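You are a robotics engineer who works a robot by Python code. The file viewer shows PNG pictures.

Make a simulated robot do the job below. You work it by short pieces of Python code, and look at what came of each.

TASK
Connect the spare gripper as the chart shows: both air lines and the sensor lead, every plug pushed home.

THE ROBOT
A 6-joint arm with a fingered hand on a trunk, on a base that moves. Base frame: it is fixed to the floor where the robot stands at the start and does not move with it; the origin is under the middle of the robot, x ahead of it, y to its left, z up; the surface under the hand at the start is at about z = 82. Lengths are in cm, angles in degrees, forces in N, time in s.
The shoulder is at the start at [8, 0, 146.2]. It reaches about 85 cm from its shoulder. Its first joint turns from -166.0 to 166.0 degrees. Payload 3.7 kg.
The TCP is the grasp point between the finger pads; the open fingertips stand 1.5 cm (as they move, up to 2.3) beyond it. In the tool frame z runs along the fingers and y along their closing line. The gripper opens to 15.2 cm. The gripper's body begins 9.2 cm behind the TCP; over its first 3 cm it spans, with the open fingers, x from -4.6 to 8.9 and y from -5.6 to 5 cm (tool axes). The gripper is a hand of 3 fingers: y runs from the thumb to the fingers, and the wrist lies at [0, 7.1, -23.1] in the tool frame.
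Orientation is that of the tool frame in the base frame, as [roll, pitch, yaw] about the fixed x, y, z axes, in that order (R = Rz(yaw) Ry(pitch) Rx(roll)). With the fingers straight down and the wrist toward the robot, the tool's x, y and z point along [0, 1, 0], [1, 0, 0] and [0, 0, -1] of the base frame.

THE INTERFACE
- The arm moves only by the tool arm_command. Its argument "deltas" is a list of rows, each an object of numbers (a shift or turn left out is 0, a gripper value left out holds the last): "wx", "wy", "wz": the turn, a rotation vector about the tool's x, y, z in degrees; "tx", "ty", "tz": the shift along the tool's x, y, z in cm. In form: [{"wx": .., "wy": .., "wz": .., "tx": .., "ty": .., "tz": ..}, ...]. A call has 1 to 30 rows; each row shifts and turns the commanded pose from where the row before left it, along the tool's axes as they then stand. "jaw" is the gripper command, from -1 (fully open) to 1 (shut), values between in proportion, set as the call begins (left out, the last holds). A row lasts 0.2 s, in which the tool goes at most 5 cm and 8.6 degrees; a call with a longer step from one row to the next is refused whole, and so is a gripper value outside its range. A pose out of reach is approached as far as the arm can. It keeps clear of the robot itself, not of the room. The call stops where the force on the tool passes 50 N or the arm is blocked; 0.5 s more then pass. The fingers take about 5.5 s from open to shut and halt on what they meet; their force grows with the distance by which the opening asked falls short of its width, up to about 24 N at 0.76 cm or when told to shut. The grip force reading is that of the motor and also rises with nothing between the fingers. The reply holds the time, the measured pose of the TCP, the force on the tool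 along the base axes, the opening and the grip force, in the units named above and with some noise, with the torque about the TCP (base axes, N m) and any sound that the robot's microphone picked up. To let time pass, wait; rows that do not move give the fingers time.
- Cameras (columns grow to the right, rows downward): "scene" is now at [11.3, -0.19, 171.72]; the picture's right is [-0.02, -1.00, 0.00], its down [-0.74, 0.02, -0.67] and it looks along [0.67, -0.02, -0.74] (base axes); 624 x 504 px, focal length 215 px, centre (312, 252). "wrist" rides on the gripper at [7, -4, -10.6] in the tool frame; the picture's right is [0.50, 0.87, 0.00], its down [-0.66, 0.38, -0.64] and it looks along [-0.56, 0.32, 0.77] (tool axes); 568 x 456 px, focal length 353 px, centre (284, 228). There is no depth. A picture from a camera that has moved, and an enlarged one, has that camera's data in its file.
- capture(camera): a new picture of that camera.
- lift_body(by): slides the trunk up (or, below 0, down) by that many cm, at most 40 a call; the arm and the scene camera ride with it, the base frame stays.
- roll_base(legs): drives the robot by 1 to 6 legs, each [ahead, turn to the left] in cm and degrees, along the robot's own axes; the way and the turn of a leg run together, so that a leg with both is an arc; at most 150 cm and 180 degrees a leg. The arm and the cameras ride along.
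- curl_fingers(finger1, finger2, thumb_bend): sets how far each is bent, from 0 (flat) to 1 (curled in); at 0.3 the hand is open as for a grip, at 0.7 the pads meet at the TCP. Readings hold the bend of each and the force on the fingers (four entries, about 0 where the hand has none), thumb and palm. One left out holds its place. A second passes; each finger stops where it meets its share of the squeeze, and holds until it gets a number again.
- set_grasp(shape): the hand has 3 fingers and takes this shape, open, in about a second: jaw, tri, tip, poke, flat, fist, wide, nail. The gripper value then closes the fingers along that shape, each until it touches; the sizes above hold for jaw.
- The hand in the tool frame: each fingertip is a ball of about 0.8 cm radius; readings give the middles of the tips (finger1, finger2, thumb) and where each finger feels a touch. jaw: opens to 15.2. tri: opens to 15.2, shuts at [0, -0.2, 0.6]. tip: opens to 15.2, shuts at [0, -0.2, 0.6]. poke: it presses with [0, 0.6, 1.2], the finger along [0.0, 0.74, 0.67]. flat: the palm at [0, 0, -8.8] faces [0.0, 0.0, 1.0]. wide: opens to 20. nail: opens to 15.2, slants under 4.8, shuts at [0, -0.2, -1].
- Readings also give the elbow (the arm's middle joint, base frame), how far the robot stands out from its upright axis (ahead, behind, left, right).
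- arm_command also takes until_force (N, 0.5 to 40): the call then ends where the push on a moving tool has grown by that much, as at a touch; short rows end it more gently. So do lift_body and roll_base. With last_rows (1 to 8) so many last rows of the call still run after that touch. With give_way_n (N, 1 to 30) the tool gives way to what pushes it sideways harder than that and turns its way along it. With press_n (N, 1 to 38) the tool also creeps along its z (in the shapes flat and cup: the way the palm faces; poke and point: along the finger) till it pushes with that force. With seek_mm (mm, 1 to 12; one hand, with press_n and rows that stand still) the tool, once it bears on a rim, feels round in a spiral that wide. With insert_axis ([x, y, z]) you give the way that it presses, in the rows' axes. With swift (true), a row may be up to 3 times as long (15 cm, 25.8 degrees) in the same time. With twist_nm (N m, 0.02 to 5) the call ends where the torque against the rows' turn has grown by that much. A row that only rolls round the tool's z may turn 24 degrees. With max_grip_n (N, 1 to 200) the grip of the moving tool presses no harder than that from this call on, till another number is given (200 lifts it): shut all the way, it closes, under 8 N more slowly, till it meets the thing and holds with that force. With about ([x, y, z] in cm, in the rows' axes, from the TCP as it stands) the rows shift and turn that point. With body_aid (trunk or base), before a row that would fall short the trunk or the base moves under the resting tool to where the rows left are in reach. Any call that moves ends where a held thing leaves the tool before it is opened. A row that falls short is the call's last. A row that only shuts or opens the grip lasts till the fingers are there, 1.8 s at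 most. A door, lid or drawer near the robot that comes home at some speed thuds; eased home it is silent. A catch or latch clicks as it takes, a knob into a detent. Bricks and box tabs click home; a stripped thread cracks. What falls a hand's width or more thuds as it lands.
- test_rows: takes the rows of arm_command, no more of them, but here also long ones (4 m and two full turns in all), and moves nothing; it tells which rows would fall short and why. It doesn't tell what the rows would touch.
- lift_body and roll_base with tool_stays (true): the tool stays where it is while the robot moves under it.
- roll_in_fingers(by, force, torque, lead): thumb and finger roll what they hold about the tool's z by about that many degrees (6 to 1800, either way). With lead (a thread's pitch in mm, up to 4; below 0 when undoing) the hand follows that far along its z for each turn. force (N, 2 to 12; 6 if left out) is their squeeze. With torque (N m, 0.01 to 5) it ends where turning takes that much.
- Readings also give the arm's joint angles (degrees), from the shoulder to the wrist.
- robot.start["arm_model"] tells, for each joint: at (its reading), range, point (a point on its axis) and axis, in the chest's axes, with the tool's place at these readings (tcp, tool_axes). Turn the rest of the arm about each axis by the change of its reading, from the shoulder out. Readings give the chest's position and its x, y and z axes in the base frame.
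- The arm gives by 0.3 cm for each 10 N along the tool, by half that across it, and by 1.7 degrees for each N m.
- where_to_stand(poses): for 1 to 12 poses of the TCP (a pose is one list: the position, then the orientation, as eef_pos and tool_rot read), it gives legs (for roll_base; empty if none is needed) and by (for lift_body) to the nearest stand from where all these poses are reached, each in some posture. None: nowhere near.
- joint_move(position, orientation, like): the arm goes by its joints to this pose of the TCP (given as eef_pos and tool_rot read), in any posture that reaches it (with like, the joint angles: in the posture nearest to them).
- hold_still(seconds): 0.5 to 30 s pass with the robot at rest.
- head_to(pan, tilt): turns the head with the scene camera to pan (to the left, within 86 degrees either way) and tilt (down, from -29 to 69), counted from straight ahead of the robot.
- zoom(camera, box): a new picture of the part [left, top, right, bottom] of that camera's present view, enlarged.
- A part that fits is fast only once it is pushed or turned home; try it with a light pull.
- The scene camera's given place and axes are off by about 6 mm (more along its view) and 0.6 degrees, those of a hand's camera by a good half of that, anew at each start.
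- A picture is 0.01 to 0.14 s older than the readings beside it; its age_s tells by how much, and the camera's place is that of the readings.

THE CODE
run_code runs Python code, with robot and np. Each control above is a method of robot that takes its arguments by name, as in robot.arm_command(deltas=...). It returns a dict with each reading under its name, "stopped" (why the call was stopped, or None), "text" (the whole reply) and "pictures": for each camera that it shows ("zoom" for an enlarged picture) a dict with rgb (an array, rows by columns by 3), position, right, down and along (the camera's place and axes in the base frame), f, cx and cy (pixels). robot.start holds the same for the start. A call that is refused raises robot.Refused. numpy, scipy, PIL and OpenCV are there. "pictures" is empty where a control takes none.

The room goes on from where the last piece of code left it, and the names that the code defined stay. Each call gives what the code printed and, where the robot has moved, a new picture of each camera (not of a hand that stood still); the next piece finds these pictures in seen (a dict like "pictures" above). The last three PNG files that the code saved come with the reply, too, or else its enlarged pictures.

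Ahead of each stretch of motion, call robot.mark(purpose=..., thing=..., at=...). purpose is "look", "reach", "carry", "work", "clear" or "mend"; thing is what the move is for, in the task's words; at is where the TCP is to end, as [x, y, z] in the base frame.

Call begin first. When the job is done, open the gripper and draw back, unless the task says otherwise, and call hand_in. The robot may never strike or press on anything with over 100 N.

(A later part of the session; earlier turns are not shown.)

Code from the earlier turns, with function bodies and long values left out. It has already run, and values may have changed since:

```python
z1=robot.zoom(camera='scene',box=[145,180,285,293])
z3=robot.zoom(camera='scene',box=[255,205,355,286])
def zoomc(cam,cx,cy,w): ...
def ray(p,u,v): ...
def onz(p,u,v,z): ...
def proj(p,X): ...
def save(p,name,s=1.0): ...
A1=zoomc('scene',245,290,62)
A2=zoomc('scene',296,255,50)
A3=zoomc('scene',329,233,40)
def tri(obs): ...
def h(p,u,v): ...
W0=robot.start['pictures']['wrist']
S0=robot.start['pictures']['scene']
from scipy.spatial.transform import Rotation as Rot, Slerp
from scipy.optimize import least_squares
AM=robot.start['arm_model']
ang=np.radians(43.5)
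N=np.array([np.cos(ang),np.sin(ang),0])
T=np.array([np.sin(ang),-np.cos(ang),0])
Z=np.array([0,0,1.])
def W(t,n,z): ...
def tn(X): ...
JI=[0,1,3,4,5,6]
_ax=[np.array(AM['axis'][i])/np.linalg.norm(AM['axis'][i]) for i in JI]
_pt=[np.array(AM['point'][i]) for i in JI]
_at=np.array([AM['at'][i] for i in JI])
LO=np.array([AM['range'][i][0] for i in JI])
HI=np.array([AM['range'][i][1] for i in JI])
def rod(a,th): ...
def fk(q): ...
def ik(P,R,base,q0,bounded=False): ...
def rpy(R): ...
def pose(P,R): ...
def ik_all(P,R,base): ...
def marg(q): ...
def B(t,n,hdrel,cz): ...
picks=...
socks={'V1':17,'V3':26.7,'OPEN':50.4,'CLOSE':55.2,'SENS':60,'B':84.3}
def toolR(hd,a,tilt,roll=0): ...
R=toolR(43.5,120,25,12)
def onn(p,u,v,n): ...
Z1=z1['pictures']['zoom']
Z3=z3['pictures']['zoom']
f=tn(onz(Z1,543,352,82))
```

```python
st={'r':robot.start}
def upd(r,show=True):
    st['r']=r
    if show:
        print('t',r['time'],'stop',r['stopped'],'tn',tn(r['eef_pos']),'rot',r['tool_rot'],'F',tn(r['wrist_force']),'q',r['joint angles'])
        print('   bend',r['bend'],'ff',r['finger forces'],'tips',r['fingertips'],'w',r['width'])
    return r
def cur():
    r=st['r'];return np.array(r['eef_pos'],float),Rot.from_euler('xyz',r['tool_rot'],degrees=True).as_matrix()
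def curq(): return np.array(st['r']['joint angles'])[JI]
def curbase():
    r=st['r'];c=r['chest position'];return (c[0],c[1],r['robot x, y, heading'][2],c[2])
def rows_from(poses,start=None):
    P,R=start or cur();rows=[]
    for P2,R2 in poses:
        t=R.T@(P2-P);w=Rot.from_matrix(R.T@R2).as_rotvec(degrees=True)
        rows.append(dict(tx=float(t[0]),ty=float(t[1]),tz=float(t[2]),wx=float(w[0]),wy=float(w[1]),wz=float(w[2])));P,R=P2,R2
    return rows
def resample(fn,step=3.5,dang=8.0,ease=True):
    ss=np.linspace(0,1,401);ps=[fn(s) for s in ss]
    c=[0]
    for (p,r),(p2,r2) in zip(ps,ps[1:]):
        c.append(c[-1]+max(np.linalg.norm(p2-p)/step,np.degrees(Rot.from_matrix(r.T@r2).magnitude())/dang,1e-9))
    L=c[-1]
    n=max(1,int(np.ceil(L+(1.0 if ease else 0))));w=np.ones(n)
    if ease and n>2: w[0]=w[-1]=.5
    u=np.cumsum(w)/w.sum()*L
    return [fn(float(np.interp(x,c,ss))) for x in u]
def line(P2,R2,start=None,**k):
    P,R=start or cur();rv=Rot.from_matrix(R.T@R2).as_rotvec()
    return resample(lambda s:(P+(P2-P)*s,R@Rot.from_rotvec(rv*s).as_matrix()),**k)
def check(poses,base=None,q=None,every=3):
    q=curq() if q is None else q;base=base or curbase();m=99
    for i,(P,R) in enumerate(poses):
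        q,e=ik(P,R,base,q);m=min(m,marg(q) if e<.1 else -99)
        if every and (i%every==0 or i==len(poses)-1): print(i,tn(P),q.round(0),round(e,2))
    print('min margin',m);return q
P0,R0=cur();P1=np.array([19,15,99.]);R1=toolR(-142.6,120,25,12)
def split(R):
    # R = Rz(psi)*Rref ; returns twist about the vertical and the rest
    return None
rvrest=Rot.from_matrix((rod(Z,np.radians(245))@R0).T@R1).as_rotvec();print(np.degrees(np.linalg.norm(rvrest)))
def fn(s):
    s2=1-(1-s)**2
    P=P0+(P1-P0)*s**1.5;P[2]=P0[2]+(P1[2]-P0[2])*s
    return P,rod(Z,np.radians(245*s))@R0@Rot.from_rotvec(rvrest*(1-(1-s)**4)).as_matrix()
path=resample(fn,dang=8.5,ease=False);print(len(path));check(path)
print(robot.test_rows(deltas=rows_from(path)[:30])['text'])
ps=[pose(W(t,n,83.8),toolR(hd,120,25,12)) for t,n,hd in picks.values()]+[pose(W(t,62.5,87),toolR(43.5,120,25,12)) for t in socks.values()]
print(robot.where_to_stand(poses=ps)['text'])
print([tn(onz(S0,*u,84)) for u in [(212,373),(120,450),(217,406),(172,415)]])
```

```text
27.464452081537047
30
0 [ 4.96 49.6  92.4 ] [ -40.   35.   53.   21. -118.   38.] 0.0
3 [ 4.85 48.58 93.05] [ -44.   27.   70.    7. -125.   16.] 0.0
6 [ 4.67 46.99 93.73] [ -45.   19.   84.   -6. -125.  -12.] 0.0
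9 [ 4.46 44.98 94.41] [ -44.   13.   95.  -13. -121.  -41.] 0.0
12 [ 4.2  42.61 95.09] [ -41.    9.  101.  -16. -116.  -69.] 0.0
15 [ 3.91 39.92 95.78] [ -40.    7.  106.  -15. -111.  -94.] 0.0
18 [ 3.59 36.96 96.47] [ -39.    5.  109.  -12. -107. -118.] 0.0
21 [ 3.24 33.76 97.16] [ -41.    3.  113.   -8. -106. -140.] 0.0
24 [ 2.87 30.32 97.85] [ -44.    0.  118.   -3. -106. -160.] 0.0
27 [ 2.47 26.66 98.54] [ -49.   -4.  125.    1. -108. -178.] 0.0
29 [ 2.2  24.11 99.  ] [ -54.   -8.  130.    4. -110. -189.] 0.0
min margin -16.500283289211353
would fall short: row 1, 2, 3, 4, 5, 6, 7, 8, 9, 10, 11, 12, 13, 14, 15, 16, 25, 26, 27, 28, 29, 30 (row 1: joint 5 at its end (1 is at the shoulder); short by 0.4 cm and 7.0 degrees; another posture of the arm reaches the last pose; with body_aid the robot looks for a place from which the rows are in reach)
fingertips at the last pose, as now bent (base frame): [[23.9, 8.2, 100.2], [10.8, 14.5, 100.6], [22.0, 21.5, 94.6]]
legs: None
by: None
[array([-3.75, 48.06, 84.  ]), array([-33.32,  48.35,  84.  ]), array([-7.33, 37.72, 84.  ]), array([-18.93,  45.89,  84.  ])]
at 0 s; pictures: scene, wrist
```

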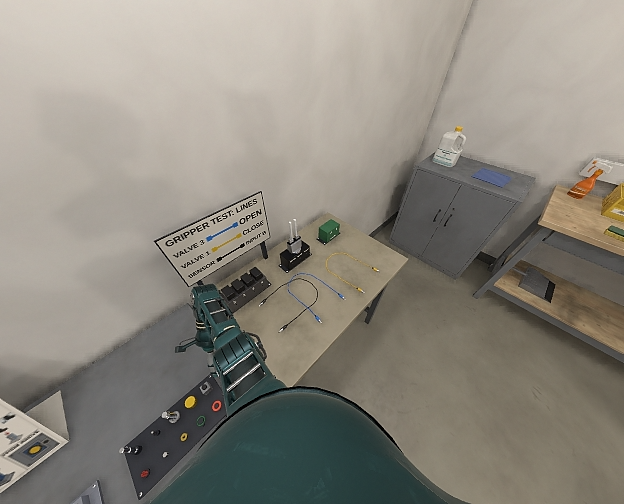

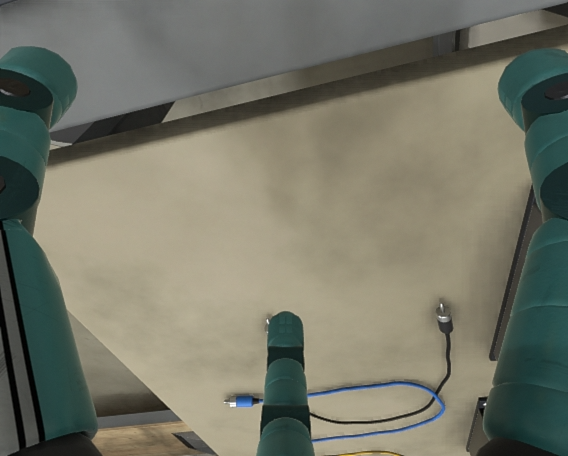

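```python
def fkw(q,base=None):
    x,y,hd,cz=base or curbase();Rb=rod(Z,np.radians(hd));p,r=fk(q);return Rb@p+np.array([x,y,cz]),Rb@r
qa=curq();qb=np.array([-58,-4,111,0,-88,-150.])
def fn(s):
    w=np.array([s,s,1-(1-s)**1.25,s,s,s]);return fkw(qa+(qb-qa)*w)
path=resample(fn,dang=8.3);print(len(path));check(path)
print(robot.test_rows(deltas=rows_from(path)[:30])['text'])
print(robot.where_to_stand(poses=ps[:6]+ps[7:])['text'])
print(robot.where_to_stand(poses=[ps[i] for i in (0,4,5,8,10,11)])['text'])
for base in [(47.2,-23.4,0,146.2),(49,-22,10,146.2)]:
    print(base,tn([base[0],base[1],0]))
    for k,(t,n,hd) in picks.items():
        s=ik_all(W(t,n,83.8),toolR(hd,120,25,12),base);print(' ',k,[(q.round(0).tolist(),round(marg(q))) for q in s if q[4]<0 and q[2]>0])
    for k,t in socks.items():
        s=ik_all(W(t,62.5,87),toolR(43.5,120,25,12 if t<70 else 0),base);print(' ',k,[(q.round(0).tolist(),round(marg(q))) for q in s if q[4]<0 and q[2]>0])
```

```text
28
0 [ 4.4  50.39 92.05] [ -39.   37.   48.   26. -115.   40.] 0.0
3 [ 0.98 53.1  92.1 ] [ -41.   32.   57.   23. -112.   18.] 0.0
6 [-2.86 54.11 93.13] [ -43.   28.   65.   20. -109.   -3.] 0.0
9 [-6.62 53.21 94.52] [ -45.   23.   73.   17. -106.  -24.] 0.0
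12 [-9.79 50.54 95.69] [ -47.   19.   81.   14. -103.  -45.] 0.0
15 [-11.85  46.55  96.25] [ -50.   14.   89.   11. -100.  -67.] 0.0
18 [-12.45  41.91  96.05] [-52.   9.  96.   8. -97. -88.] 0.0
21 [-11.44  37.31  95.17] [ -54.    5.  102.    5.  -94. -110.] 0.0
24 [-8.92 33.32 93.91] [ -56.   -0.  108.    2.  -91. -132.] 0.0
27 [-5.84 30.58 92.61] [ -58.   -4.  111.    0.  -88. -150.] 0.0
min margin 0.2957904411855594
every row is in reach
fingertips at the last pose, as now bent (base frame): [[18.2, 16.8, 92.5], [11.2, 29.4, 94.9], [24.4, 29.5, 88.8]]
legs: None
by: None
legs: [[0.0, -23.2], [57.12, 0.0], [0.0, 38.2]]
by: 0.0
(47.2, -23.4, 0, 146.2) [49.46 18.13  0.  ]
  b1 [([-89.0, -10.0, 98.0, -4.0, -76.0, -154.0], 18)]
  b2 [([-48.0, -22.0, 107.0, 6.0, -74.0, 158.0], 14)]
  y1 [([-13.0, -25.0, 109.0, 12.0, -80.0, 115.0], 35)]
  y2 [([16.0, -4.0, 92.0, 12.0, -90.0, 88.0], 25)]
  k1 [([-76.0, 31.0, 42.0, -13.0, -71.0, -91.0], 40)]
  k2 [([-94.0, 5.0, 82.0, -12.0, -90.0, -67.0], 25)]
  V1 []
  V3 [([-81.0, 26.0, 58.0, 1.0, -96.0, 11.0], 19)]
  OPEN [([-49.0, 8.0, 85.0, -6.0, -104.0, -22.0], 11)]
  CLOSE [([-41.0, 8.0, 85.0, -8.0, -103.0, -31.0], 12)]
  SENS [([-33.0, 9.0, 84.0, -9.0, -102.0, -39.0], 13)]
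  B [([-7.0, 24.0, 60.0, -22.0, -82.0, -60.0], 33)]
(49, -22, 10, 146.2) [49.69 20.4   0.  ]
  b1 [([-84.0, -14.0, 102.0, -5.0, -76.0, -149.0], 23), ([96.0, -71.0, 102.0, 7.0, -42.0, 24.0], -5)]
  b2 [([-35.0, -27.0, 110.0, 7.0, -72.0, 155.0], 17)]
  y1 [([8.0, -29.0, 111.0, 13.0, -80.0, 104.0], 35)]
  y2 [([33.0, -6.0, 94.0, 12.0, -92.0, 81.0], 23)]
  k1 [([-67.0, 22.0, 57.0, -13.0, -77.0, -91.0], 38)]
  k2 [([-87.0, 0.0, 87.0, -12.0, -92.0, -64.0], 23)]
  V1 [([-82.0, 36.0, 39.0, 3.0, -87.0, 22.0], 28)]
  V3 [([-73.0, 19.0, 69.0, 1.0, -100.0, 13.0], 15)]
  OPEN [([-38.0, 2.0, 92.0, -6.0, -105.0, -24.0], 10)]
  CLOSE [([-29.0, 3.0, 92.0, -8.0, -104.0, -33.0], 11)]
  SENS [([-20.0, 4.0, 90.0, -9.0, -102.0, -41.0], 13)]
  B [([7.0, 20.0, 67.0, -21.0, -83.0, -64.0], 32)]
at 0 s; pictures: scene, wrist
```

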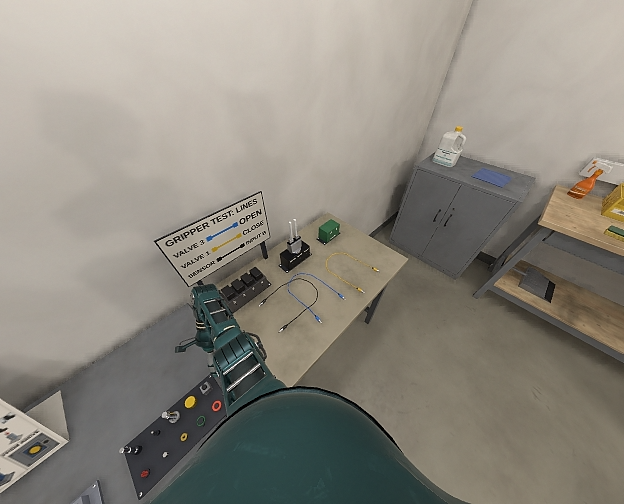

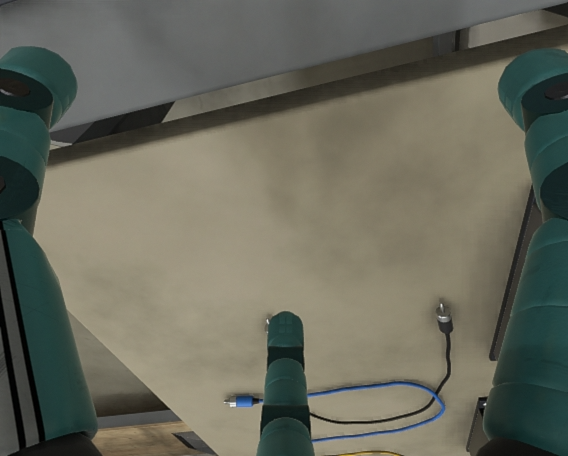

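```python
qb=np.array([-44,-4,114,0,-90,-150.])
Pb=fkw(qb)[0];P0=cur()[0]
def fn(s):
    w=np.array([s**3,s,1-(1-s)**1.25,s,1-(1-s)**2,s]);P,R=fkw(qa+(qb-qa)*w)
    Pl=P0+(Pb-P0)*s
    P=W(tn(Pl)[0],tn(P)[1],max(P[2],Pl[2]))
    return P,R
path=resample(fn,dang=8.3);print(len(path));check(path)
tr=robot.test_rows(deltas=rows_from(path)[:30]);print(tr['text'])
if tr['text'].startswith('every') and len(path)<=30:
    robot.mark(purpose='reach',thing='blue air line plug',at=[float(v) for v in Pb])
    upd(robot.arm_command(deltas=rows_from(path),jaw=0.35))
```

```text
27
0 [ 4.89 50.61 92.22] [ -38.   37.   49.   26. -115.   40.] 0.0
3 [ 4.39 54.6  92.42] [ -37.   32.   57.   22. -110.   16.] 0.0
6 [ 3.88 56.72 93.96] [ -35.   28.   65.   19. -105.   -7.] 0.0
9 [ 3.36 56.63 95.9 ] [ -33.   24.   73.   17. -101.  -32.] 0.0
12 [ 2.84 54.46 97.37] [-31.  19.  81.  14. -98. -56.] 0.0
15 [ 2.32 50.64 97.89] [-29.  15.  89.  12. -95. -80.] 0.0
18 [ 1.79 45.8  97.4 ] [ -30.   10.   97.   10.  -93. -103.] 0.0
21 [ 1.26 40.54 96.23] [ -33.    4.  105.    7.  -91. -124.] 0.0
24 [ 0.73 35.32 94.79] [ -39.   -1.  112.    3.  -90. -142.] 0.0
26 [ 0.46 32.72 93.96] [ -44.   -4.  114.   -0.  -90. -150.] 0.0
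min margin 0.20107208231613072
every row is in reach
fingertips at the last pose, as now bent (base frame): [[22.1, 14.0, 93.7], [18.2, 27.8, 96.2], [31.2, 24.8, 90.2]]
t 5.8 stop None tn [ 0.81 32.72 93.91] rot [157.6, 10.0, -74.1] F [-0.66  0.76 -0.3 ] q [-43.7, -4.0, 0.0, 113.9, 0.4, -89.8, -150.5]
   bend [0.57, 0.57, 0.57] ff [0.0, 0.1, 0.1, 0.0, 0.0, 0.0] tips [[2.77, 1.59, 0.64], [-2.8, 1.65, 0.6], [-0.02, -3.29, 0.58]] w 4.91
at 6 s; pictures: scene, wrist
```

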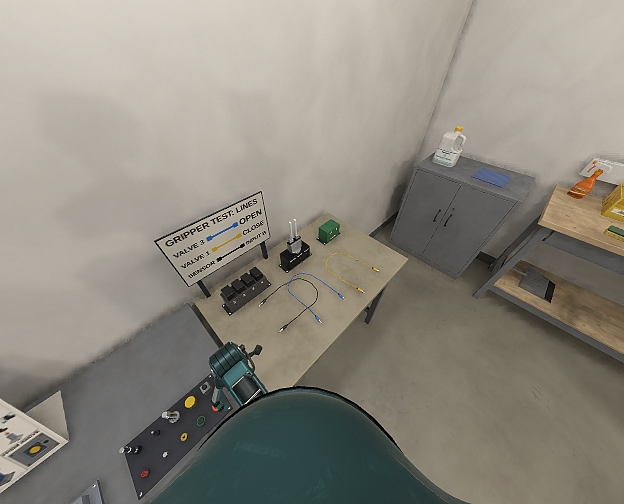

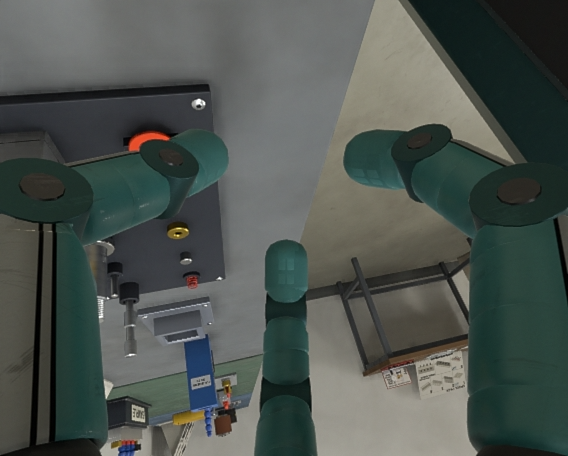

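```python
W1=seen['wrist'];P,R=cur()
def tool_ray(p,u,v,PR=None):
    P,R=PR or cur();o,d=ray(p,u,v);return R.T@(o-P),R.T@d
def fingerpt(p,u,v,az,off):
    o,d=tool_ray(p,u,v);e=np.array([np.cos(np.radians(az)),np.sin(np.radians(az)),0]);m=np.cross(Z,e);m*=np.sign(m@o)
    X=o+d*(off-o@m)/(d@m);return np.array([X@e,X[2],np.linalg.norm(X-o)])
print('cam',tool_ray(W1,284,228))
for az,pts in [(30,[(519,191,1.0),(419,141,.9),(371,158,0),(530,440,0)]),(270,[(42,187,1.0),(171,157,.9),(202,156,0),(40,440,0)])]:
    for u,v,off in pts: print(az,fingerpt(W1,u,v,az,off))
for t in st['r']['fingertips']: print(proj(W1,P+R@np.array(t)))
for z in (3,15,25):print(z,[onz(W1,*u,z) for u in [(400,0),(512,160),(445,0),(568,135)]])
save(W1,'w.png',2)
```

```text
cam (array([  6.91,  -3.82, -10.5 ]), array([-0.56,  0.32,  0.76]))
30 [ 6.11 -4.7   8.43]
30 [ 5.08 -1.31 10.95]
30 [ 3.64  0.42 12.85]
30 [ 4.33 -8.56  7.04]
270 [ 6.09 -4.5   8.73]
270 [ 4.15 -1.35 10.95]
270 [ 3.27  0.93 13.37]
270 [ 4.08 -8.51  7.2 ]
[357.76 160.41]
[281.87 257.9 ]
[199.55 161.01]
3 [array([-48.13,   7.3 ,   3.  ]), array([-187.8 ,   -5.44,    3.  ]), array([-59.34,  -3.18,   3.  ]), array([-193.87,  -33.85,    3.  ])]
15 [array([-38.09,   8.37,  15.  ]), array([-160.63,   -2.8 ,   15.  ]), array([-47.92,  -0.82,  15.  ]), array([-165.95,  -27.72,   15.  ])]
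25 [array([-29.71,   9.27,  25.  ]), array([-137.98,   -0.6 ,   25.  ]), array([-38.4 ,   1.15,  25.  ]), array([-142.68,  -22.62,   25.  ])]
at 6 s; pictures: w.png
```

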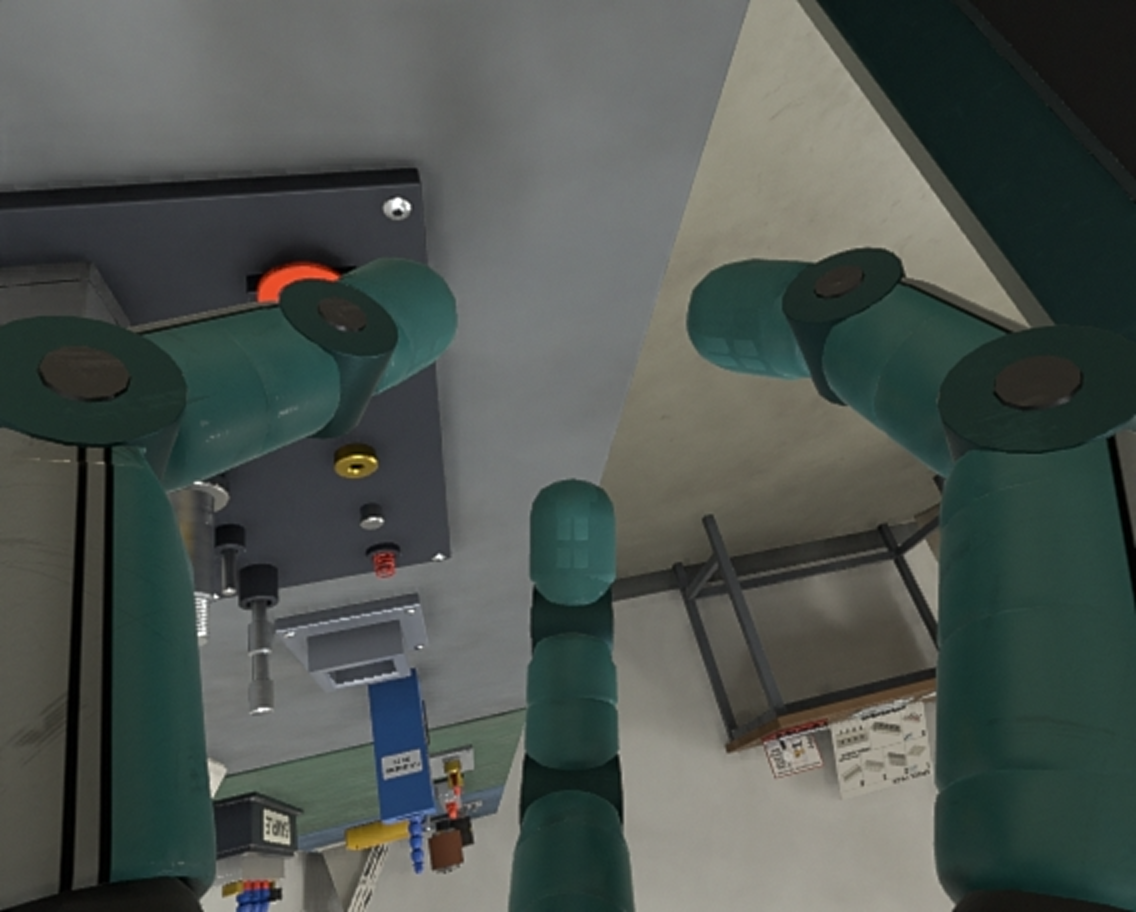

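```python
print(st['r']['text'])
S1=seen['scene']
print([tn(onz(S1,*u,82)) for u in [(193,305),(222,345)]])
D1=zoomc('scene',230,340,160)
print([tn(onz(W0,*u,82)) for u in [(50,167),(500,55),(75,135),(520,8),(68,310),(218,455)]])
```

```text
time: 5.8
eef_pos: [24.29, 21.94, 93.91]
tool_rot: [157.6, 10.0, -74.1]
wrist_force: [0.1, 1.0, -0.3]
moment: [0.04, -0.01, 0.05]
width: 4.91
gripper_force: 0.1
shape: jaw
bend: [0.57, 0.57, 0.57]
finger forces: [0.0, 0.1, 0.1, 0.0, 0.0, 0.0]
fingertips: [[2.77, 1.59, 0.64], [-2.8, 1.65, 0.6], [-0.02, -3.29, 0.58]]
joint angles: [-43.7, -4.0, 0.0, 113.9, 0.4, -89.8, -150.5]
elbow: [8.9, 0.79, 111.85]
joints allow a turn about the tool's z of: [50.0, -20.0]
trunk travel left (down, up): [-82.3, 1.7]
robot x, y, heading: [-0.0, -0.16, -0.0]
stands out: [36.9, 26.8, 30.4, 30.4]
chest position: [-0.02, 0.15, 146.24]
chest axes: [[1.0, 0.0, 0.0001], [0.0, 1.0, 0.0], [-0.0001, 0.0, 1.0]]
head pan, tilt: [-1.4, 47.7]
[array([ 3.35, 81.21, 82.  ]), array([ 3.76, 55.53, 82.  ])]
[array([ 5.32, 33.41, 82.  ]), array([ 4.93, 61.8 , 82.  ]), array([ 3.67, 36.44, 82.  ]), array([ 2.82, 62.45, 82.  ]), array([19.38, 24.95, 82.  ]), array([60.1 , 25.11, 82.  ])]
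at 6 s; pictures: 029_zoom.png
```

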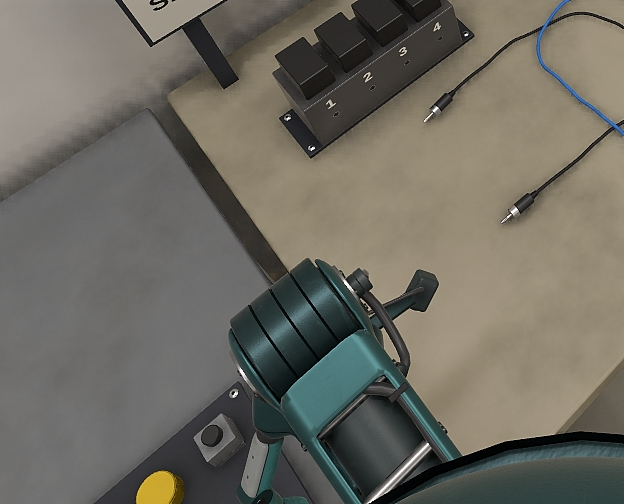

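```python
legs=[[-20,-42],[33.5,0],[45.2,62]]
x=np.zeros(3);hd=0;P,R=cur();cam=P+R@[8,-4.6,-11]
for L,a in legs:
    for i in range(50):
        hd+=a/100;x+=L/50*np.array([np.cos(np.radians(hd)),np.sin(np.radians(hd)),0]);hd+=a/100
        if i%16==1 or i==49: print(tn(x),round(hd),tn(x+rod(Z,np.radians(hd))@P),tn(x+rod(Z,np.radians(hd))@cam))
end=x+rod(Z,np.radians(hd))@P
robot.mark(purpose='reach',thing='blue air line plug',at=[float(v) for v in end])
r=upd(robot.roll_base(legs=legs));print(r['text'])
```

```text
[-0.56 -0.57  0.  ] -2 [ 1.21 32.11 93.91] [ 13.48  34.91 100.81]
[-5.58 -4.51  0.  ] -15 [ 3.73 26.87 93.91] [ 16.32  26.73 100.81]
[-11.39  -7.18   0.  ] -29 [ 4.96 21.18 93.91] [ 17.18  18.12 100.81]
[-17.65  -8.42   0.  ] -42 [ 4.84 15.36 93.91] [ 16.01   9.55 100.81]
[-16.31  -8.31   0.  ] -42 [ 6.18 15.46 93.91] [ 17.35   9.65 100.81]
[-5.63 -7.47  0.  ] -42 [16.87 16.31 93.91] [ 28.04  10.49 100.81]
[ 5.06 -6.63  0.  ] -42 [27.55 17.15 93.91] [ 38.72  11.34 100.81]
[15.75 -5.79  0.  ] -42 [38.24 17.99 93.91] [ 49.41  12.18 100.81]
[17.55 -5.61  0.  ] -40 [38.99 19.12 93.91] [ 50.4   13.8  100.81]
[31.32 -1.43  0.  ] -20 [43.09 29.11 93.91] [ 55.63  27.98 100.81]
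[42.85  7.18  0.  ] 0 [43.56 39.91 93.91] [ 55.74  43.1  100.81]
[50.78 19.2   0.  ] 20 [40.34 50.22 93.91] [ 50.72  57.35 100.81]
t 13.2 stop None tn [38.43 50.39 93.83] rot [157.3, 10.2, -53.0] F [ 0.73 -0.83  0.2 ] q [-43.7, -4.0, 0.0, 113.9, 0.4, -89.8, -150.3]
   bend [0.57, 0.57, 0.57] ff [0.1, 0.0, 0.0, 0.1, 0.0, 0.0] tips [[2.77, 1.59, 0.64], [-2.8, 1.65, 0.6], [-0.02, -3.29, 0.58]] w 4.91
time: 13.2
eef_pos: [63.0, 6.81, 93.83]
tool_rot: [157.3, 10.2, -53.0]
wrist_force: [-0.1, -1.1, 0.2]
moment: [0.0, -0.03, 0.0]
width: 4.91
gripper_force: 0.1
shape: jaw
bend: [0.57, 0.57, 0.57]
finger forces: [0.1, 0.0, 0.0, 0.1, 0.0, 0.0]
fingertips: [[2.77, 1.59, 0.64], [-2.8, 1.65, 0.6], [-0.02, -3.29, 0.58]]
joint angles: [-43.7, -4.0, 0.0, 113.9, 0.4, -89.8, -150.3]
elbow: [56.63, -18.86, 111.96]
trunk travel left (down, up): [-82.3, 1.7]
robot x, y, heading: [48.63, -22.57, 21.1]
stands out: [36.9, 26.8, 30.4, 30.4]
chest position: [48.71, -22.59, 146.29]
chest axes: [[0.9311, 0.3648, -0.0005], [-0.3648, 0.9311, -0.0002], [0.0004, 0.0004, 1.0]]
head pan, tilt: [-1.4, 47.7]
cut short: leg 3
at 13 s; pictures: scene, wrist
```

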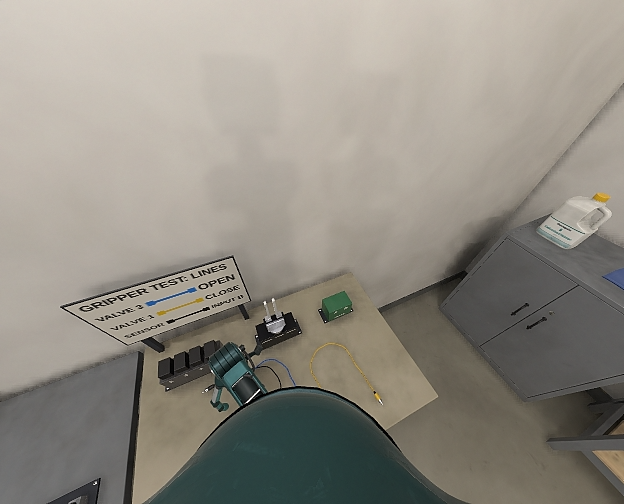

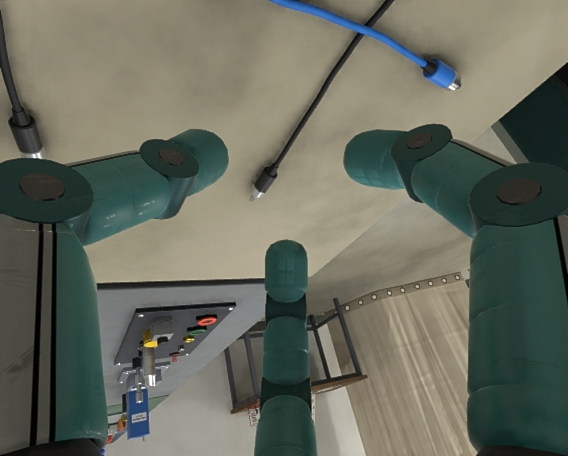

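```python
W2=seen['wrist'];PR2=cur();r2=st['r']
E1=zoomc('scene',192,372,80);E2=zoomc('scene',278,333,56);E3=zoomc('scene',336,310,44)
F1=zoomc('wrist',435,72,100);F2=zoomc('wrist',265,182,100)
upd(robot.curl_fingers(finger1=0.6,finger2=0.6,thumb_bend=1.0))
save(E1,'a1.png',2);save(E2,'a2.png',2);save(E3,'a3.png',2)
```

```text
t 14.4 stop None tn [38.42 50.36 93.85] rot [157.5, 10.2, -53.0] F [ 0.3  -0.56 -0.1 ] q [-43.7, -4.0, 0.0, 113.9, 0.4, -89.8, -150.3]
   bend [0.6, 0.6, 0.97] ff [0.1, 0.0, 0.0, 0.1, 0.0, 0.1] tips [[2.4, 1.4, 0.62], [-2.42, 1.41, 0.58], [0.01, 2.4, -3.0]] w 2.95
at 14 s; pictures: scene, wrist, a1.png, a2.png, a3.png
```

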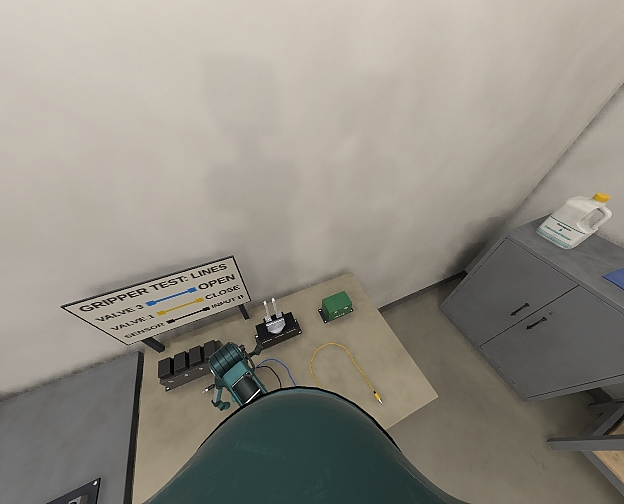

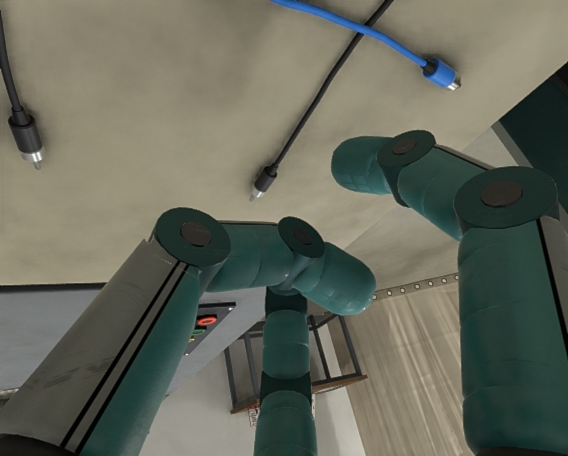

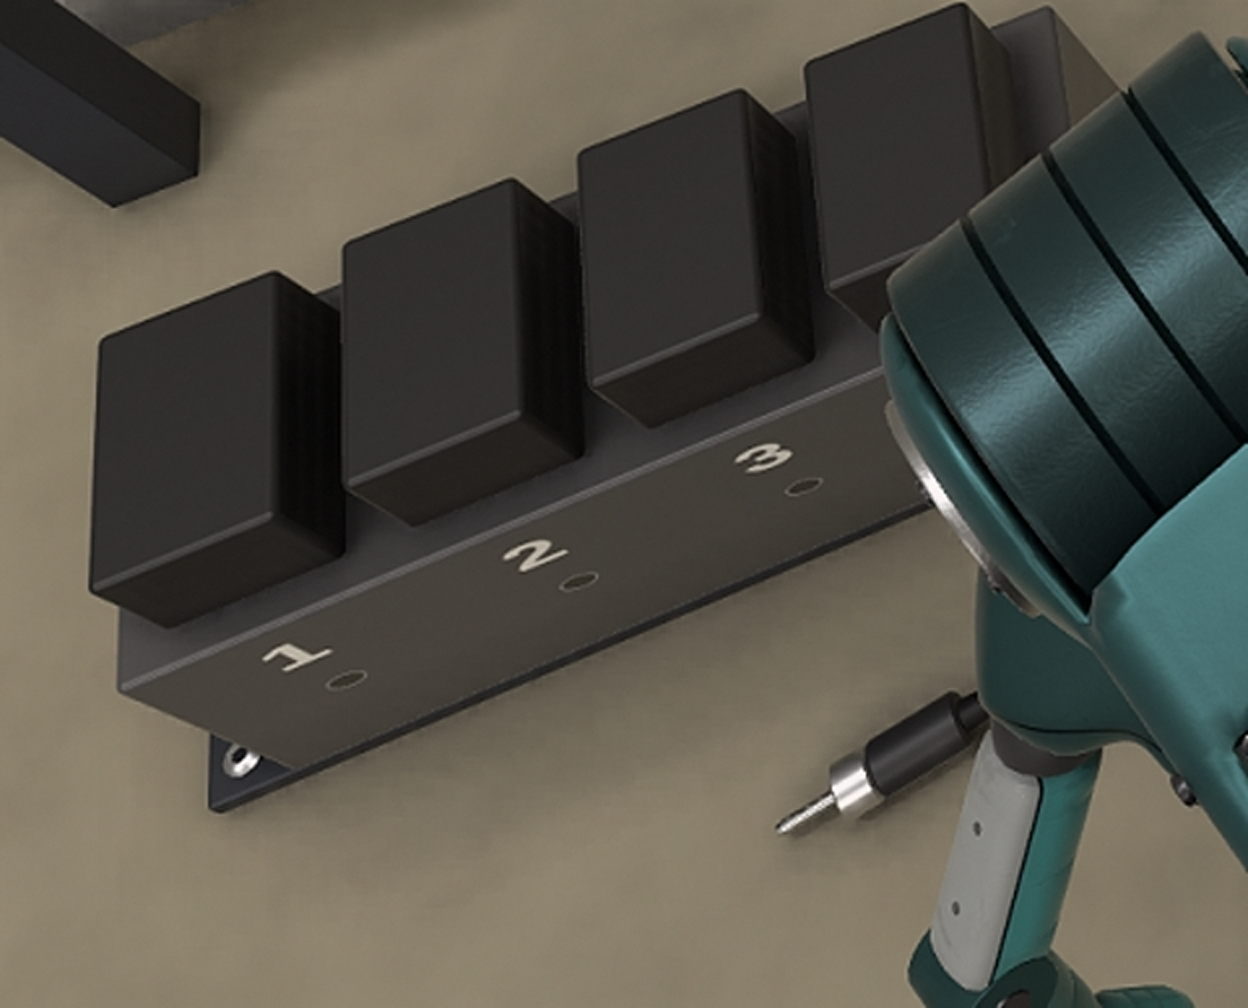

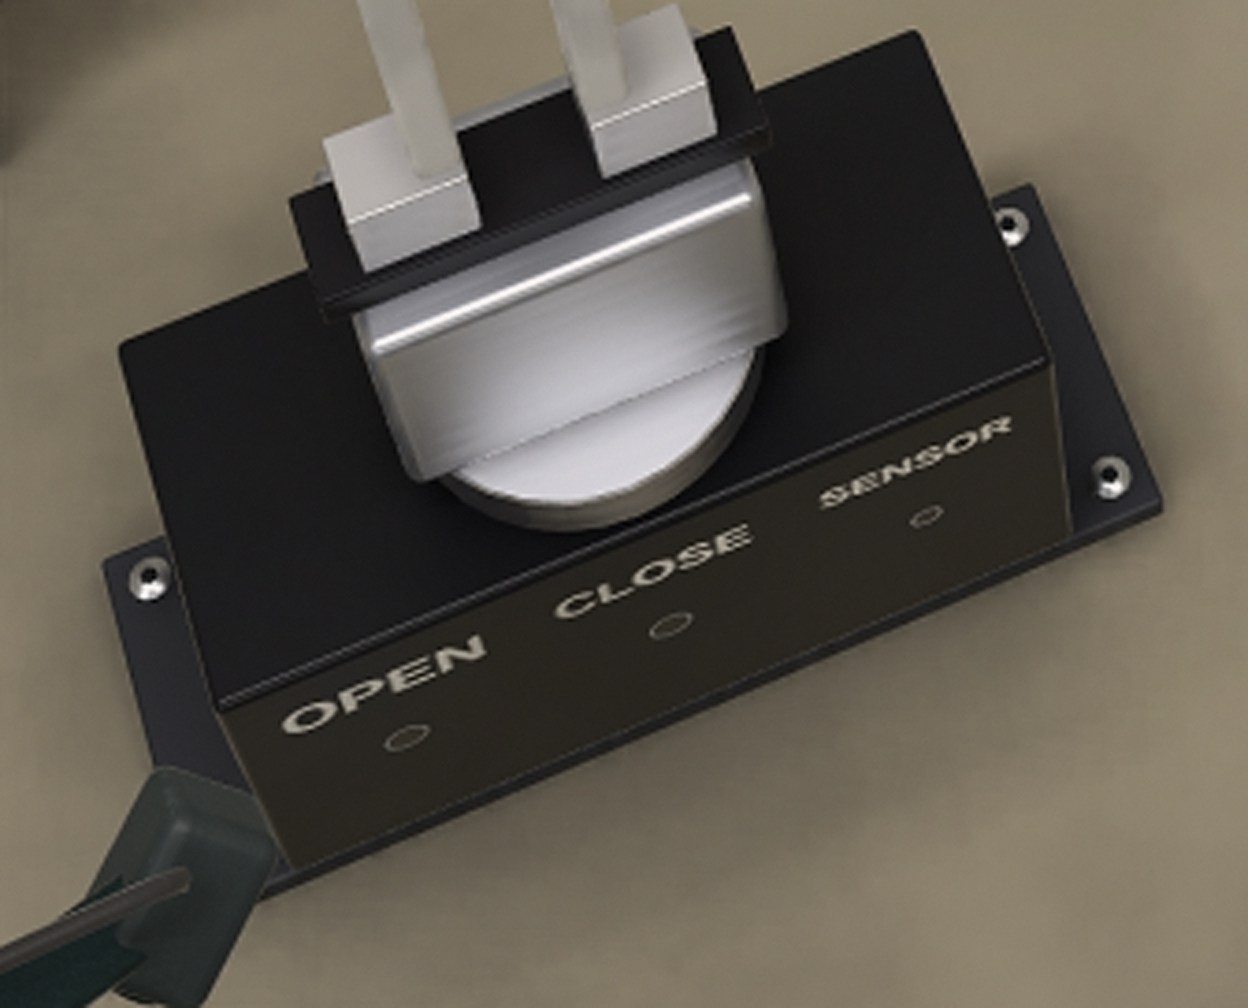

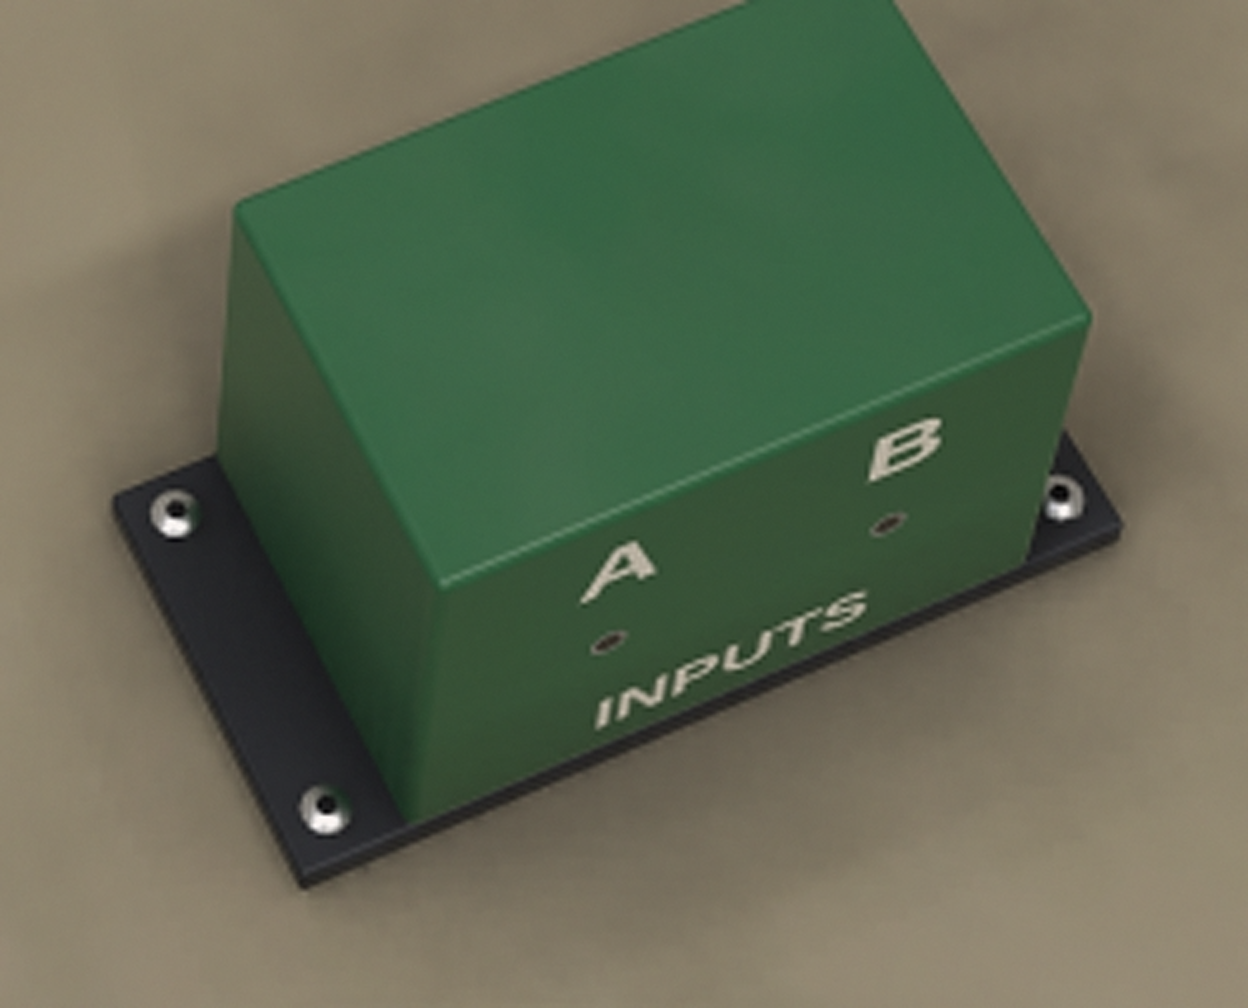

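```python
for i in range(4):
    c=robot.capture(camera='wrist');p=c['pictures']['wrist']
    print(c.get('eef_pos'),c.get('tool_rot'),p['position'],p['along'].round(4).tolist(),c.get('time'))
print(c['text'])
W3=seen['wrist']
print('cam',tool_ray(W3,284,228))
for az,pts in [(30,[(501,194,1.0),(404,147,.9)]),(270,[(195,235,1.0),(303,237,.9),(343,284,0)])]:
    for u,v,off in pts: print(az,fingerpt(W3,u,v,az,off))
OBS={'V1':[('s0',)+h(A1,446,801),('s1',)+h(E1,346,680)],'V2':[('s0',)+h(A1,633,664),('s1',)+h(E1,578,581)],'V3':[('s0',)+h(A1,813,533),('s1',)+h(E1,803,486)],
'OPEN':[('s0',)+h(A2,548,712),('s1',)+h(E2,407,738)],'CLOSE':[('s0',)+h(A2,718,587),('s1',)+h(E2,671,625)],'SENS':[('s0',)+h(A2,882,468),('s1',)+h(E2,926,516)],
'A':[('s0',)+h(A3,679,589),('s1',)+h(E3,608,642)],'B':[('s0',)+h(A3,847,466),('s1',)+h(E3,888,524)]}
for k,o in OBS.items():
    X,e=tri([x[1:] for x in o]);print(k,tn(X),e)
base=curbase()
for tilt in (22,28):
    print(tilt)
    for k,(t,n,hd) in picks.items():
        s=ik_all(W(t,n,83.2),toolR(hd,90,tilt),base);print(' ',k,[(q.round(0).tolist(),round(marg(q))) for q in s if q[4]<0 and q[2]>0])
    for k,t in socks.items():
        s=ik_all(W(t,59,86.3),toolR(43.5,90,tilt),base);print(' ',k,[(q.round(0).tolist(),round(marg(q))) for q in s if q[4]<0 and q[2]>0])
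save(F1,'a1.png',2);save(F2,'a2.png',2)
```

```text
None None [ 74.19   4.81 100.68] [-0.8641, 0.1655, -0.4752] None
None None [ 74.19   4.81 100.68] [-0.8641, 0.1655, -0.4752] None
None None [ 74.19   4.81 100.68] [-0.8641, 0.1655, -0.4752] None
None None [ 74.19   4.81 100.68] [-0.8641, 0.1655, -0.4752] None
taken
cam (array([  6.99,  -4.03, -10.54]), array([-0.56,  0.32,  0.76]))
30 [ 5.89 -4.38  8.79]
30 [ 4.68 -0.91 11.41]
270 [ 3.07 -4.07  8.87]
270 [-0.19 -2.22 11.14]
270 [-2.34 -2.55 12.39]
V1 [17.08 64.27 86.35] [0.12, 0.12]
V2 [21.86 64.31 86.31] [0.12, 0.12]
V3 [26.68 64.33 86.29] [0.12, 0.12]
OPEN [50.51 64.5  85.98] [0.15, 0.15]
CLOSE [55.34 64.56 85.92] [0.15, 0.15]
SENS [60.15 64.6  85.86] [0.14, 0.14]
A [80.16 64.85 85.48] [0.16, 0.16]
B [85.01 64.87 85.44] [0.17, 0.17]
22
  b1 [([-74.0, -20.0, 105.0, -16.0, -76.0, -120.0], 39)]
  b2 [([-12.0, -30.0, 111.0, 3.0, -63.0, 169.0], 3)]
  y1 [([35.0, -27.0, 109.0, 17.0, -74.0, 114.0], 38)]
  y2 [([50.0, -2.0, 89.0, 18.0, -84.0, 101.0], 31)]
  k1 [([-58.0, 20.0, 59.0, -16.0, -88.0, -63.0], 27)]
  k2 [([-80.0, 0.0, 87.0, -10.0, -102.0, -34.0], 13)]
  V1 [([-73.0, 34.0, 41.0, 14.0, -88.0, 48.0], 27)]
  V3 [([-64.0, 18.0, 70.0, 12.0, -101.0, 42.0], 14)]
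  OPEN [([-27.0, 0.0, 93.0, 2.0, -112.0, 5.0], 3)]
  CLOSE [([-18.0, 0.0, 94.0, -1.0, -112.0, -5.0], 3)]
  SENS [([-9.0, 1.0, 92.0, -4.0, -111.0, -14.0], 4)]
  B [([24.0, 25.0, 58.0, -13.0, -96.0, -46.0], 19)]
28
  b1 [([-67.0, -17.0, 102.0, -10.0, -78.0, -127.0], 37)]
  b2 [([-13.0, -26.0, 108.0, 2.0, -70.0, 172.0], 0)]
  y1 [([26.0, -25.0, 107.0, 10.0, -75.0, 124.0], 40)]
  y2 [([45.0, -1.0, 87.0, 12.0, -83.0, 106.0], 32)]
  k1 [([-55.0, 18.0, 62.0, -11.0, -84.0, -66.0], 31)]
  k2 [([-77.0, -3.0, 90.0, -7.0, -96.0, -37.0], 19)]
  V1 [([-75.0, 30.0, 48.0, 10.0, -86.0, 52.0], 29)]
  V3 [([-66.0, 14.0, 74.0, 8.0, -97.0, 44.0], 18)]
  OPEN [([-28.0, -4.0, 97.0, 1.0, -105.0, 6.0], 10)]
  CLOSE [([-18.0, -4.0, 97.0, -1.0, -105.0, -5.0], 10)]
  SENS [([-8.0, -3.0, 96.0, -3.0, -105.0, -15.0], 10)]
  B [([27.0, 22.0, 63.0, -9.0, -93.0, -49.0], 22)]
at 14 s; pictures: a1.png, a2.png
```

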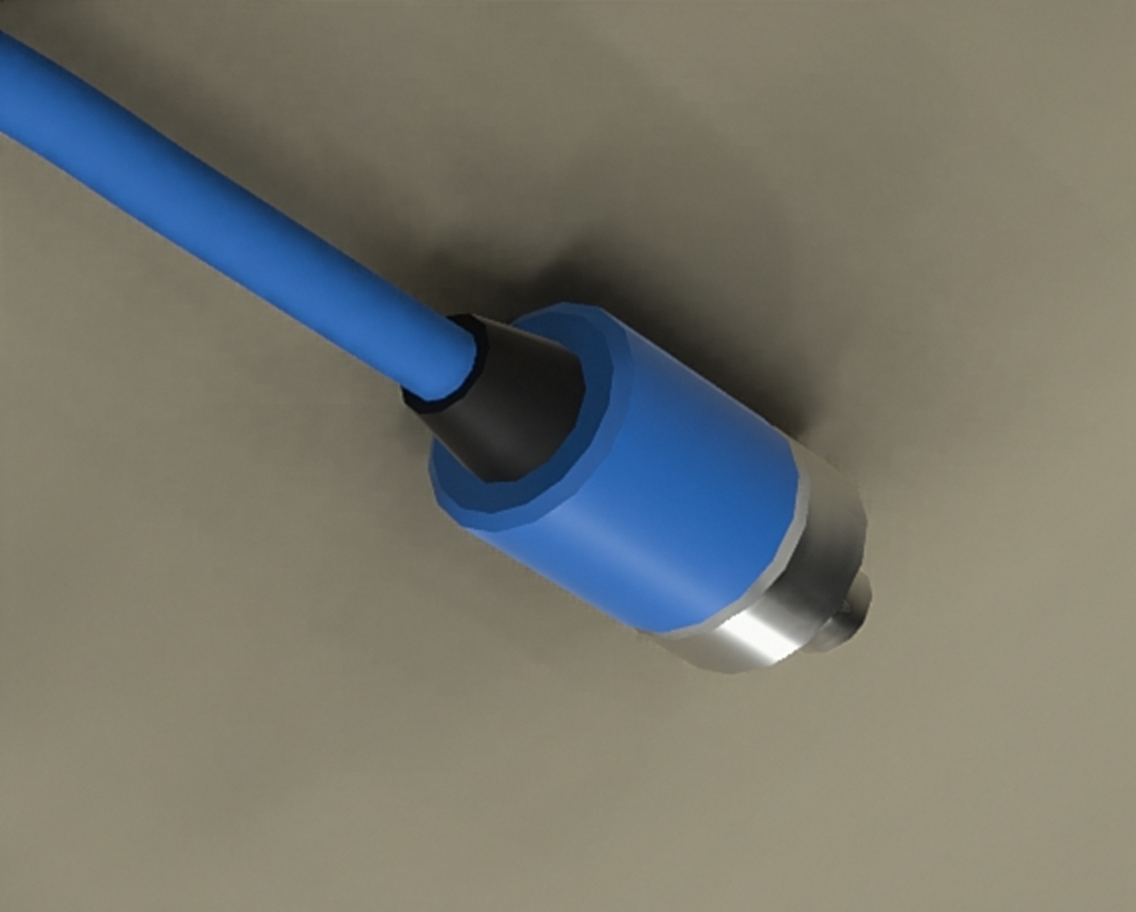

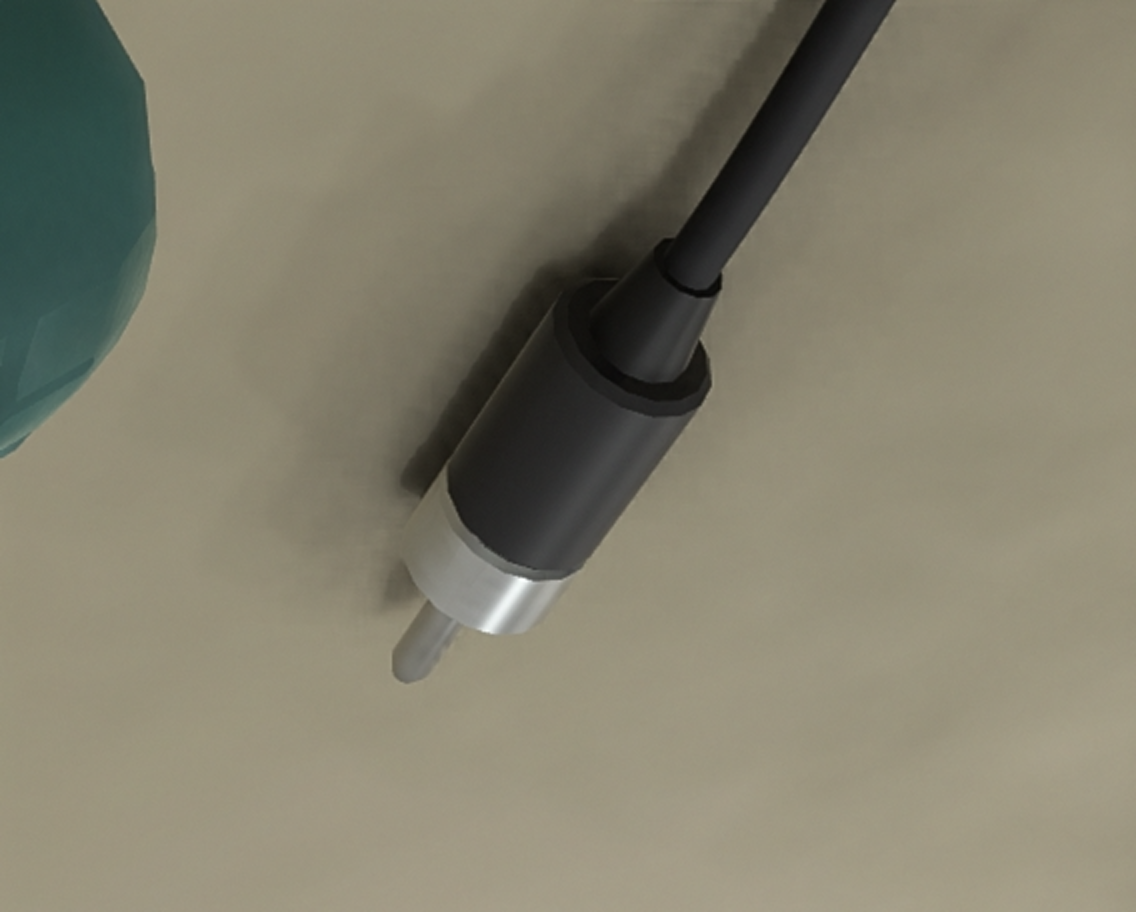

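```python
def zoomc(cam,cx,cy,w):
    Wd,H=(624,504) if cam=='scene' else (568,456)
    hh=w*H/Wd;cx=float(np.clip(cx,w/2,Wd-w/2));cy=float(np.clip(cy,hh/2+1e-6,H-hh/2-1e-6))
    return robot.zoom(camera=cam,box=[cx-w/2,cy-hh/2,cx+w/2,cy+hh/2])['pictures']['zoom']
F3=zoomc('wrist',40,140,100);F4=zoomc('wrist',360,30,100)
E4=zoomc('scene',365,385,70)
save(F3,'a1.png',2);save(F4,'a2.png',2);save(E4,'a3.png',2)
```

```text
at 14 s; pictures: a1.png, a2.png, a3.png
```

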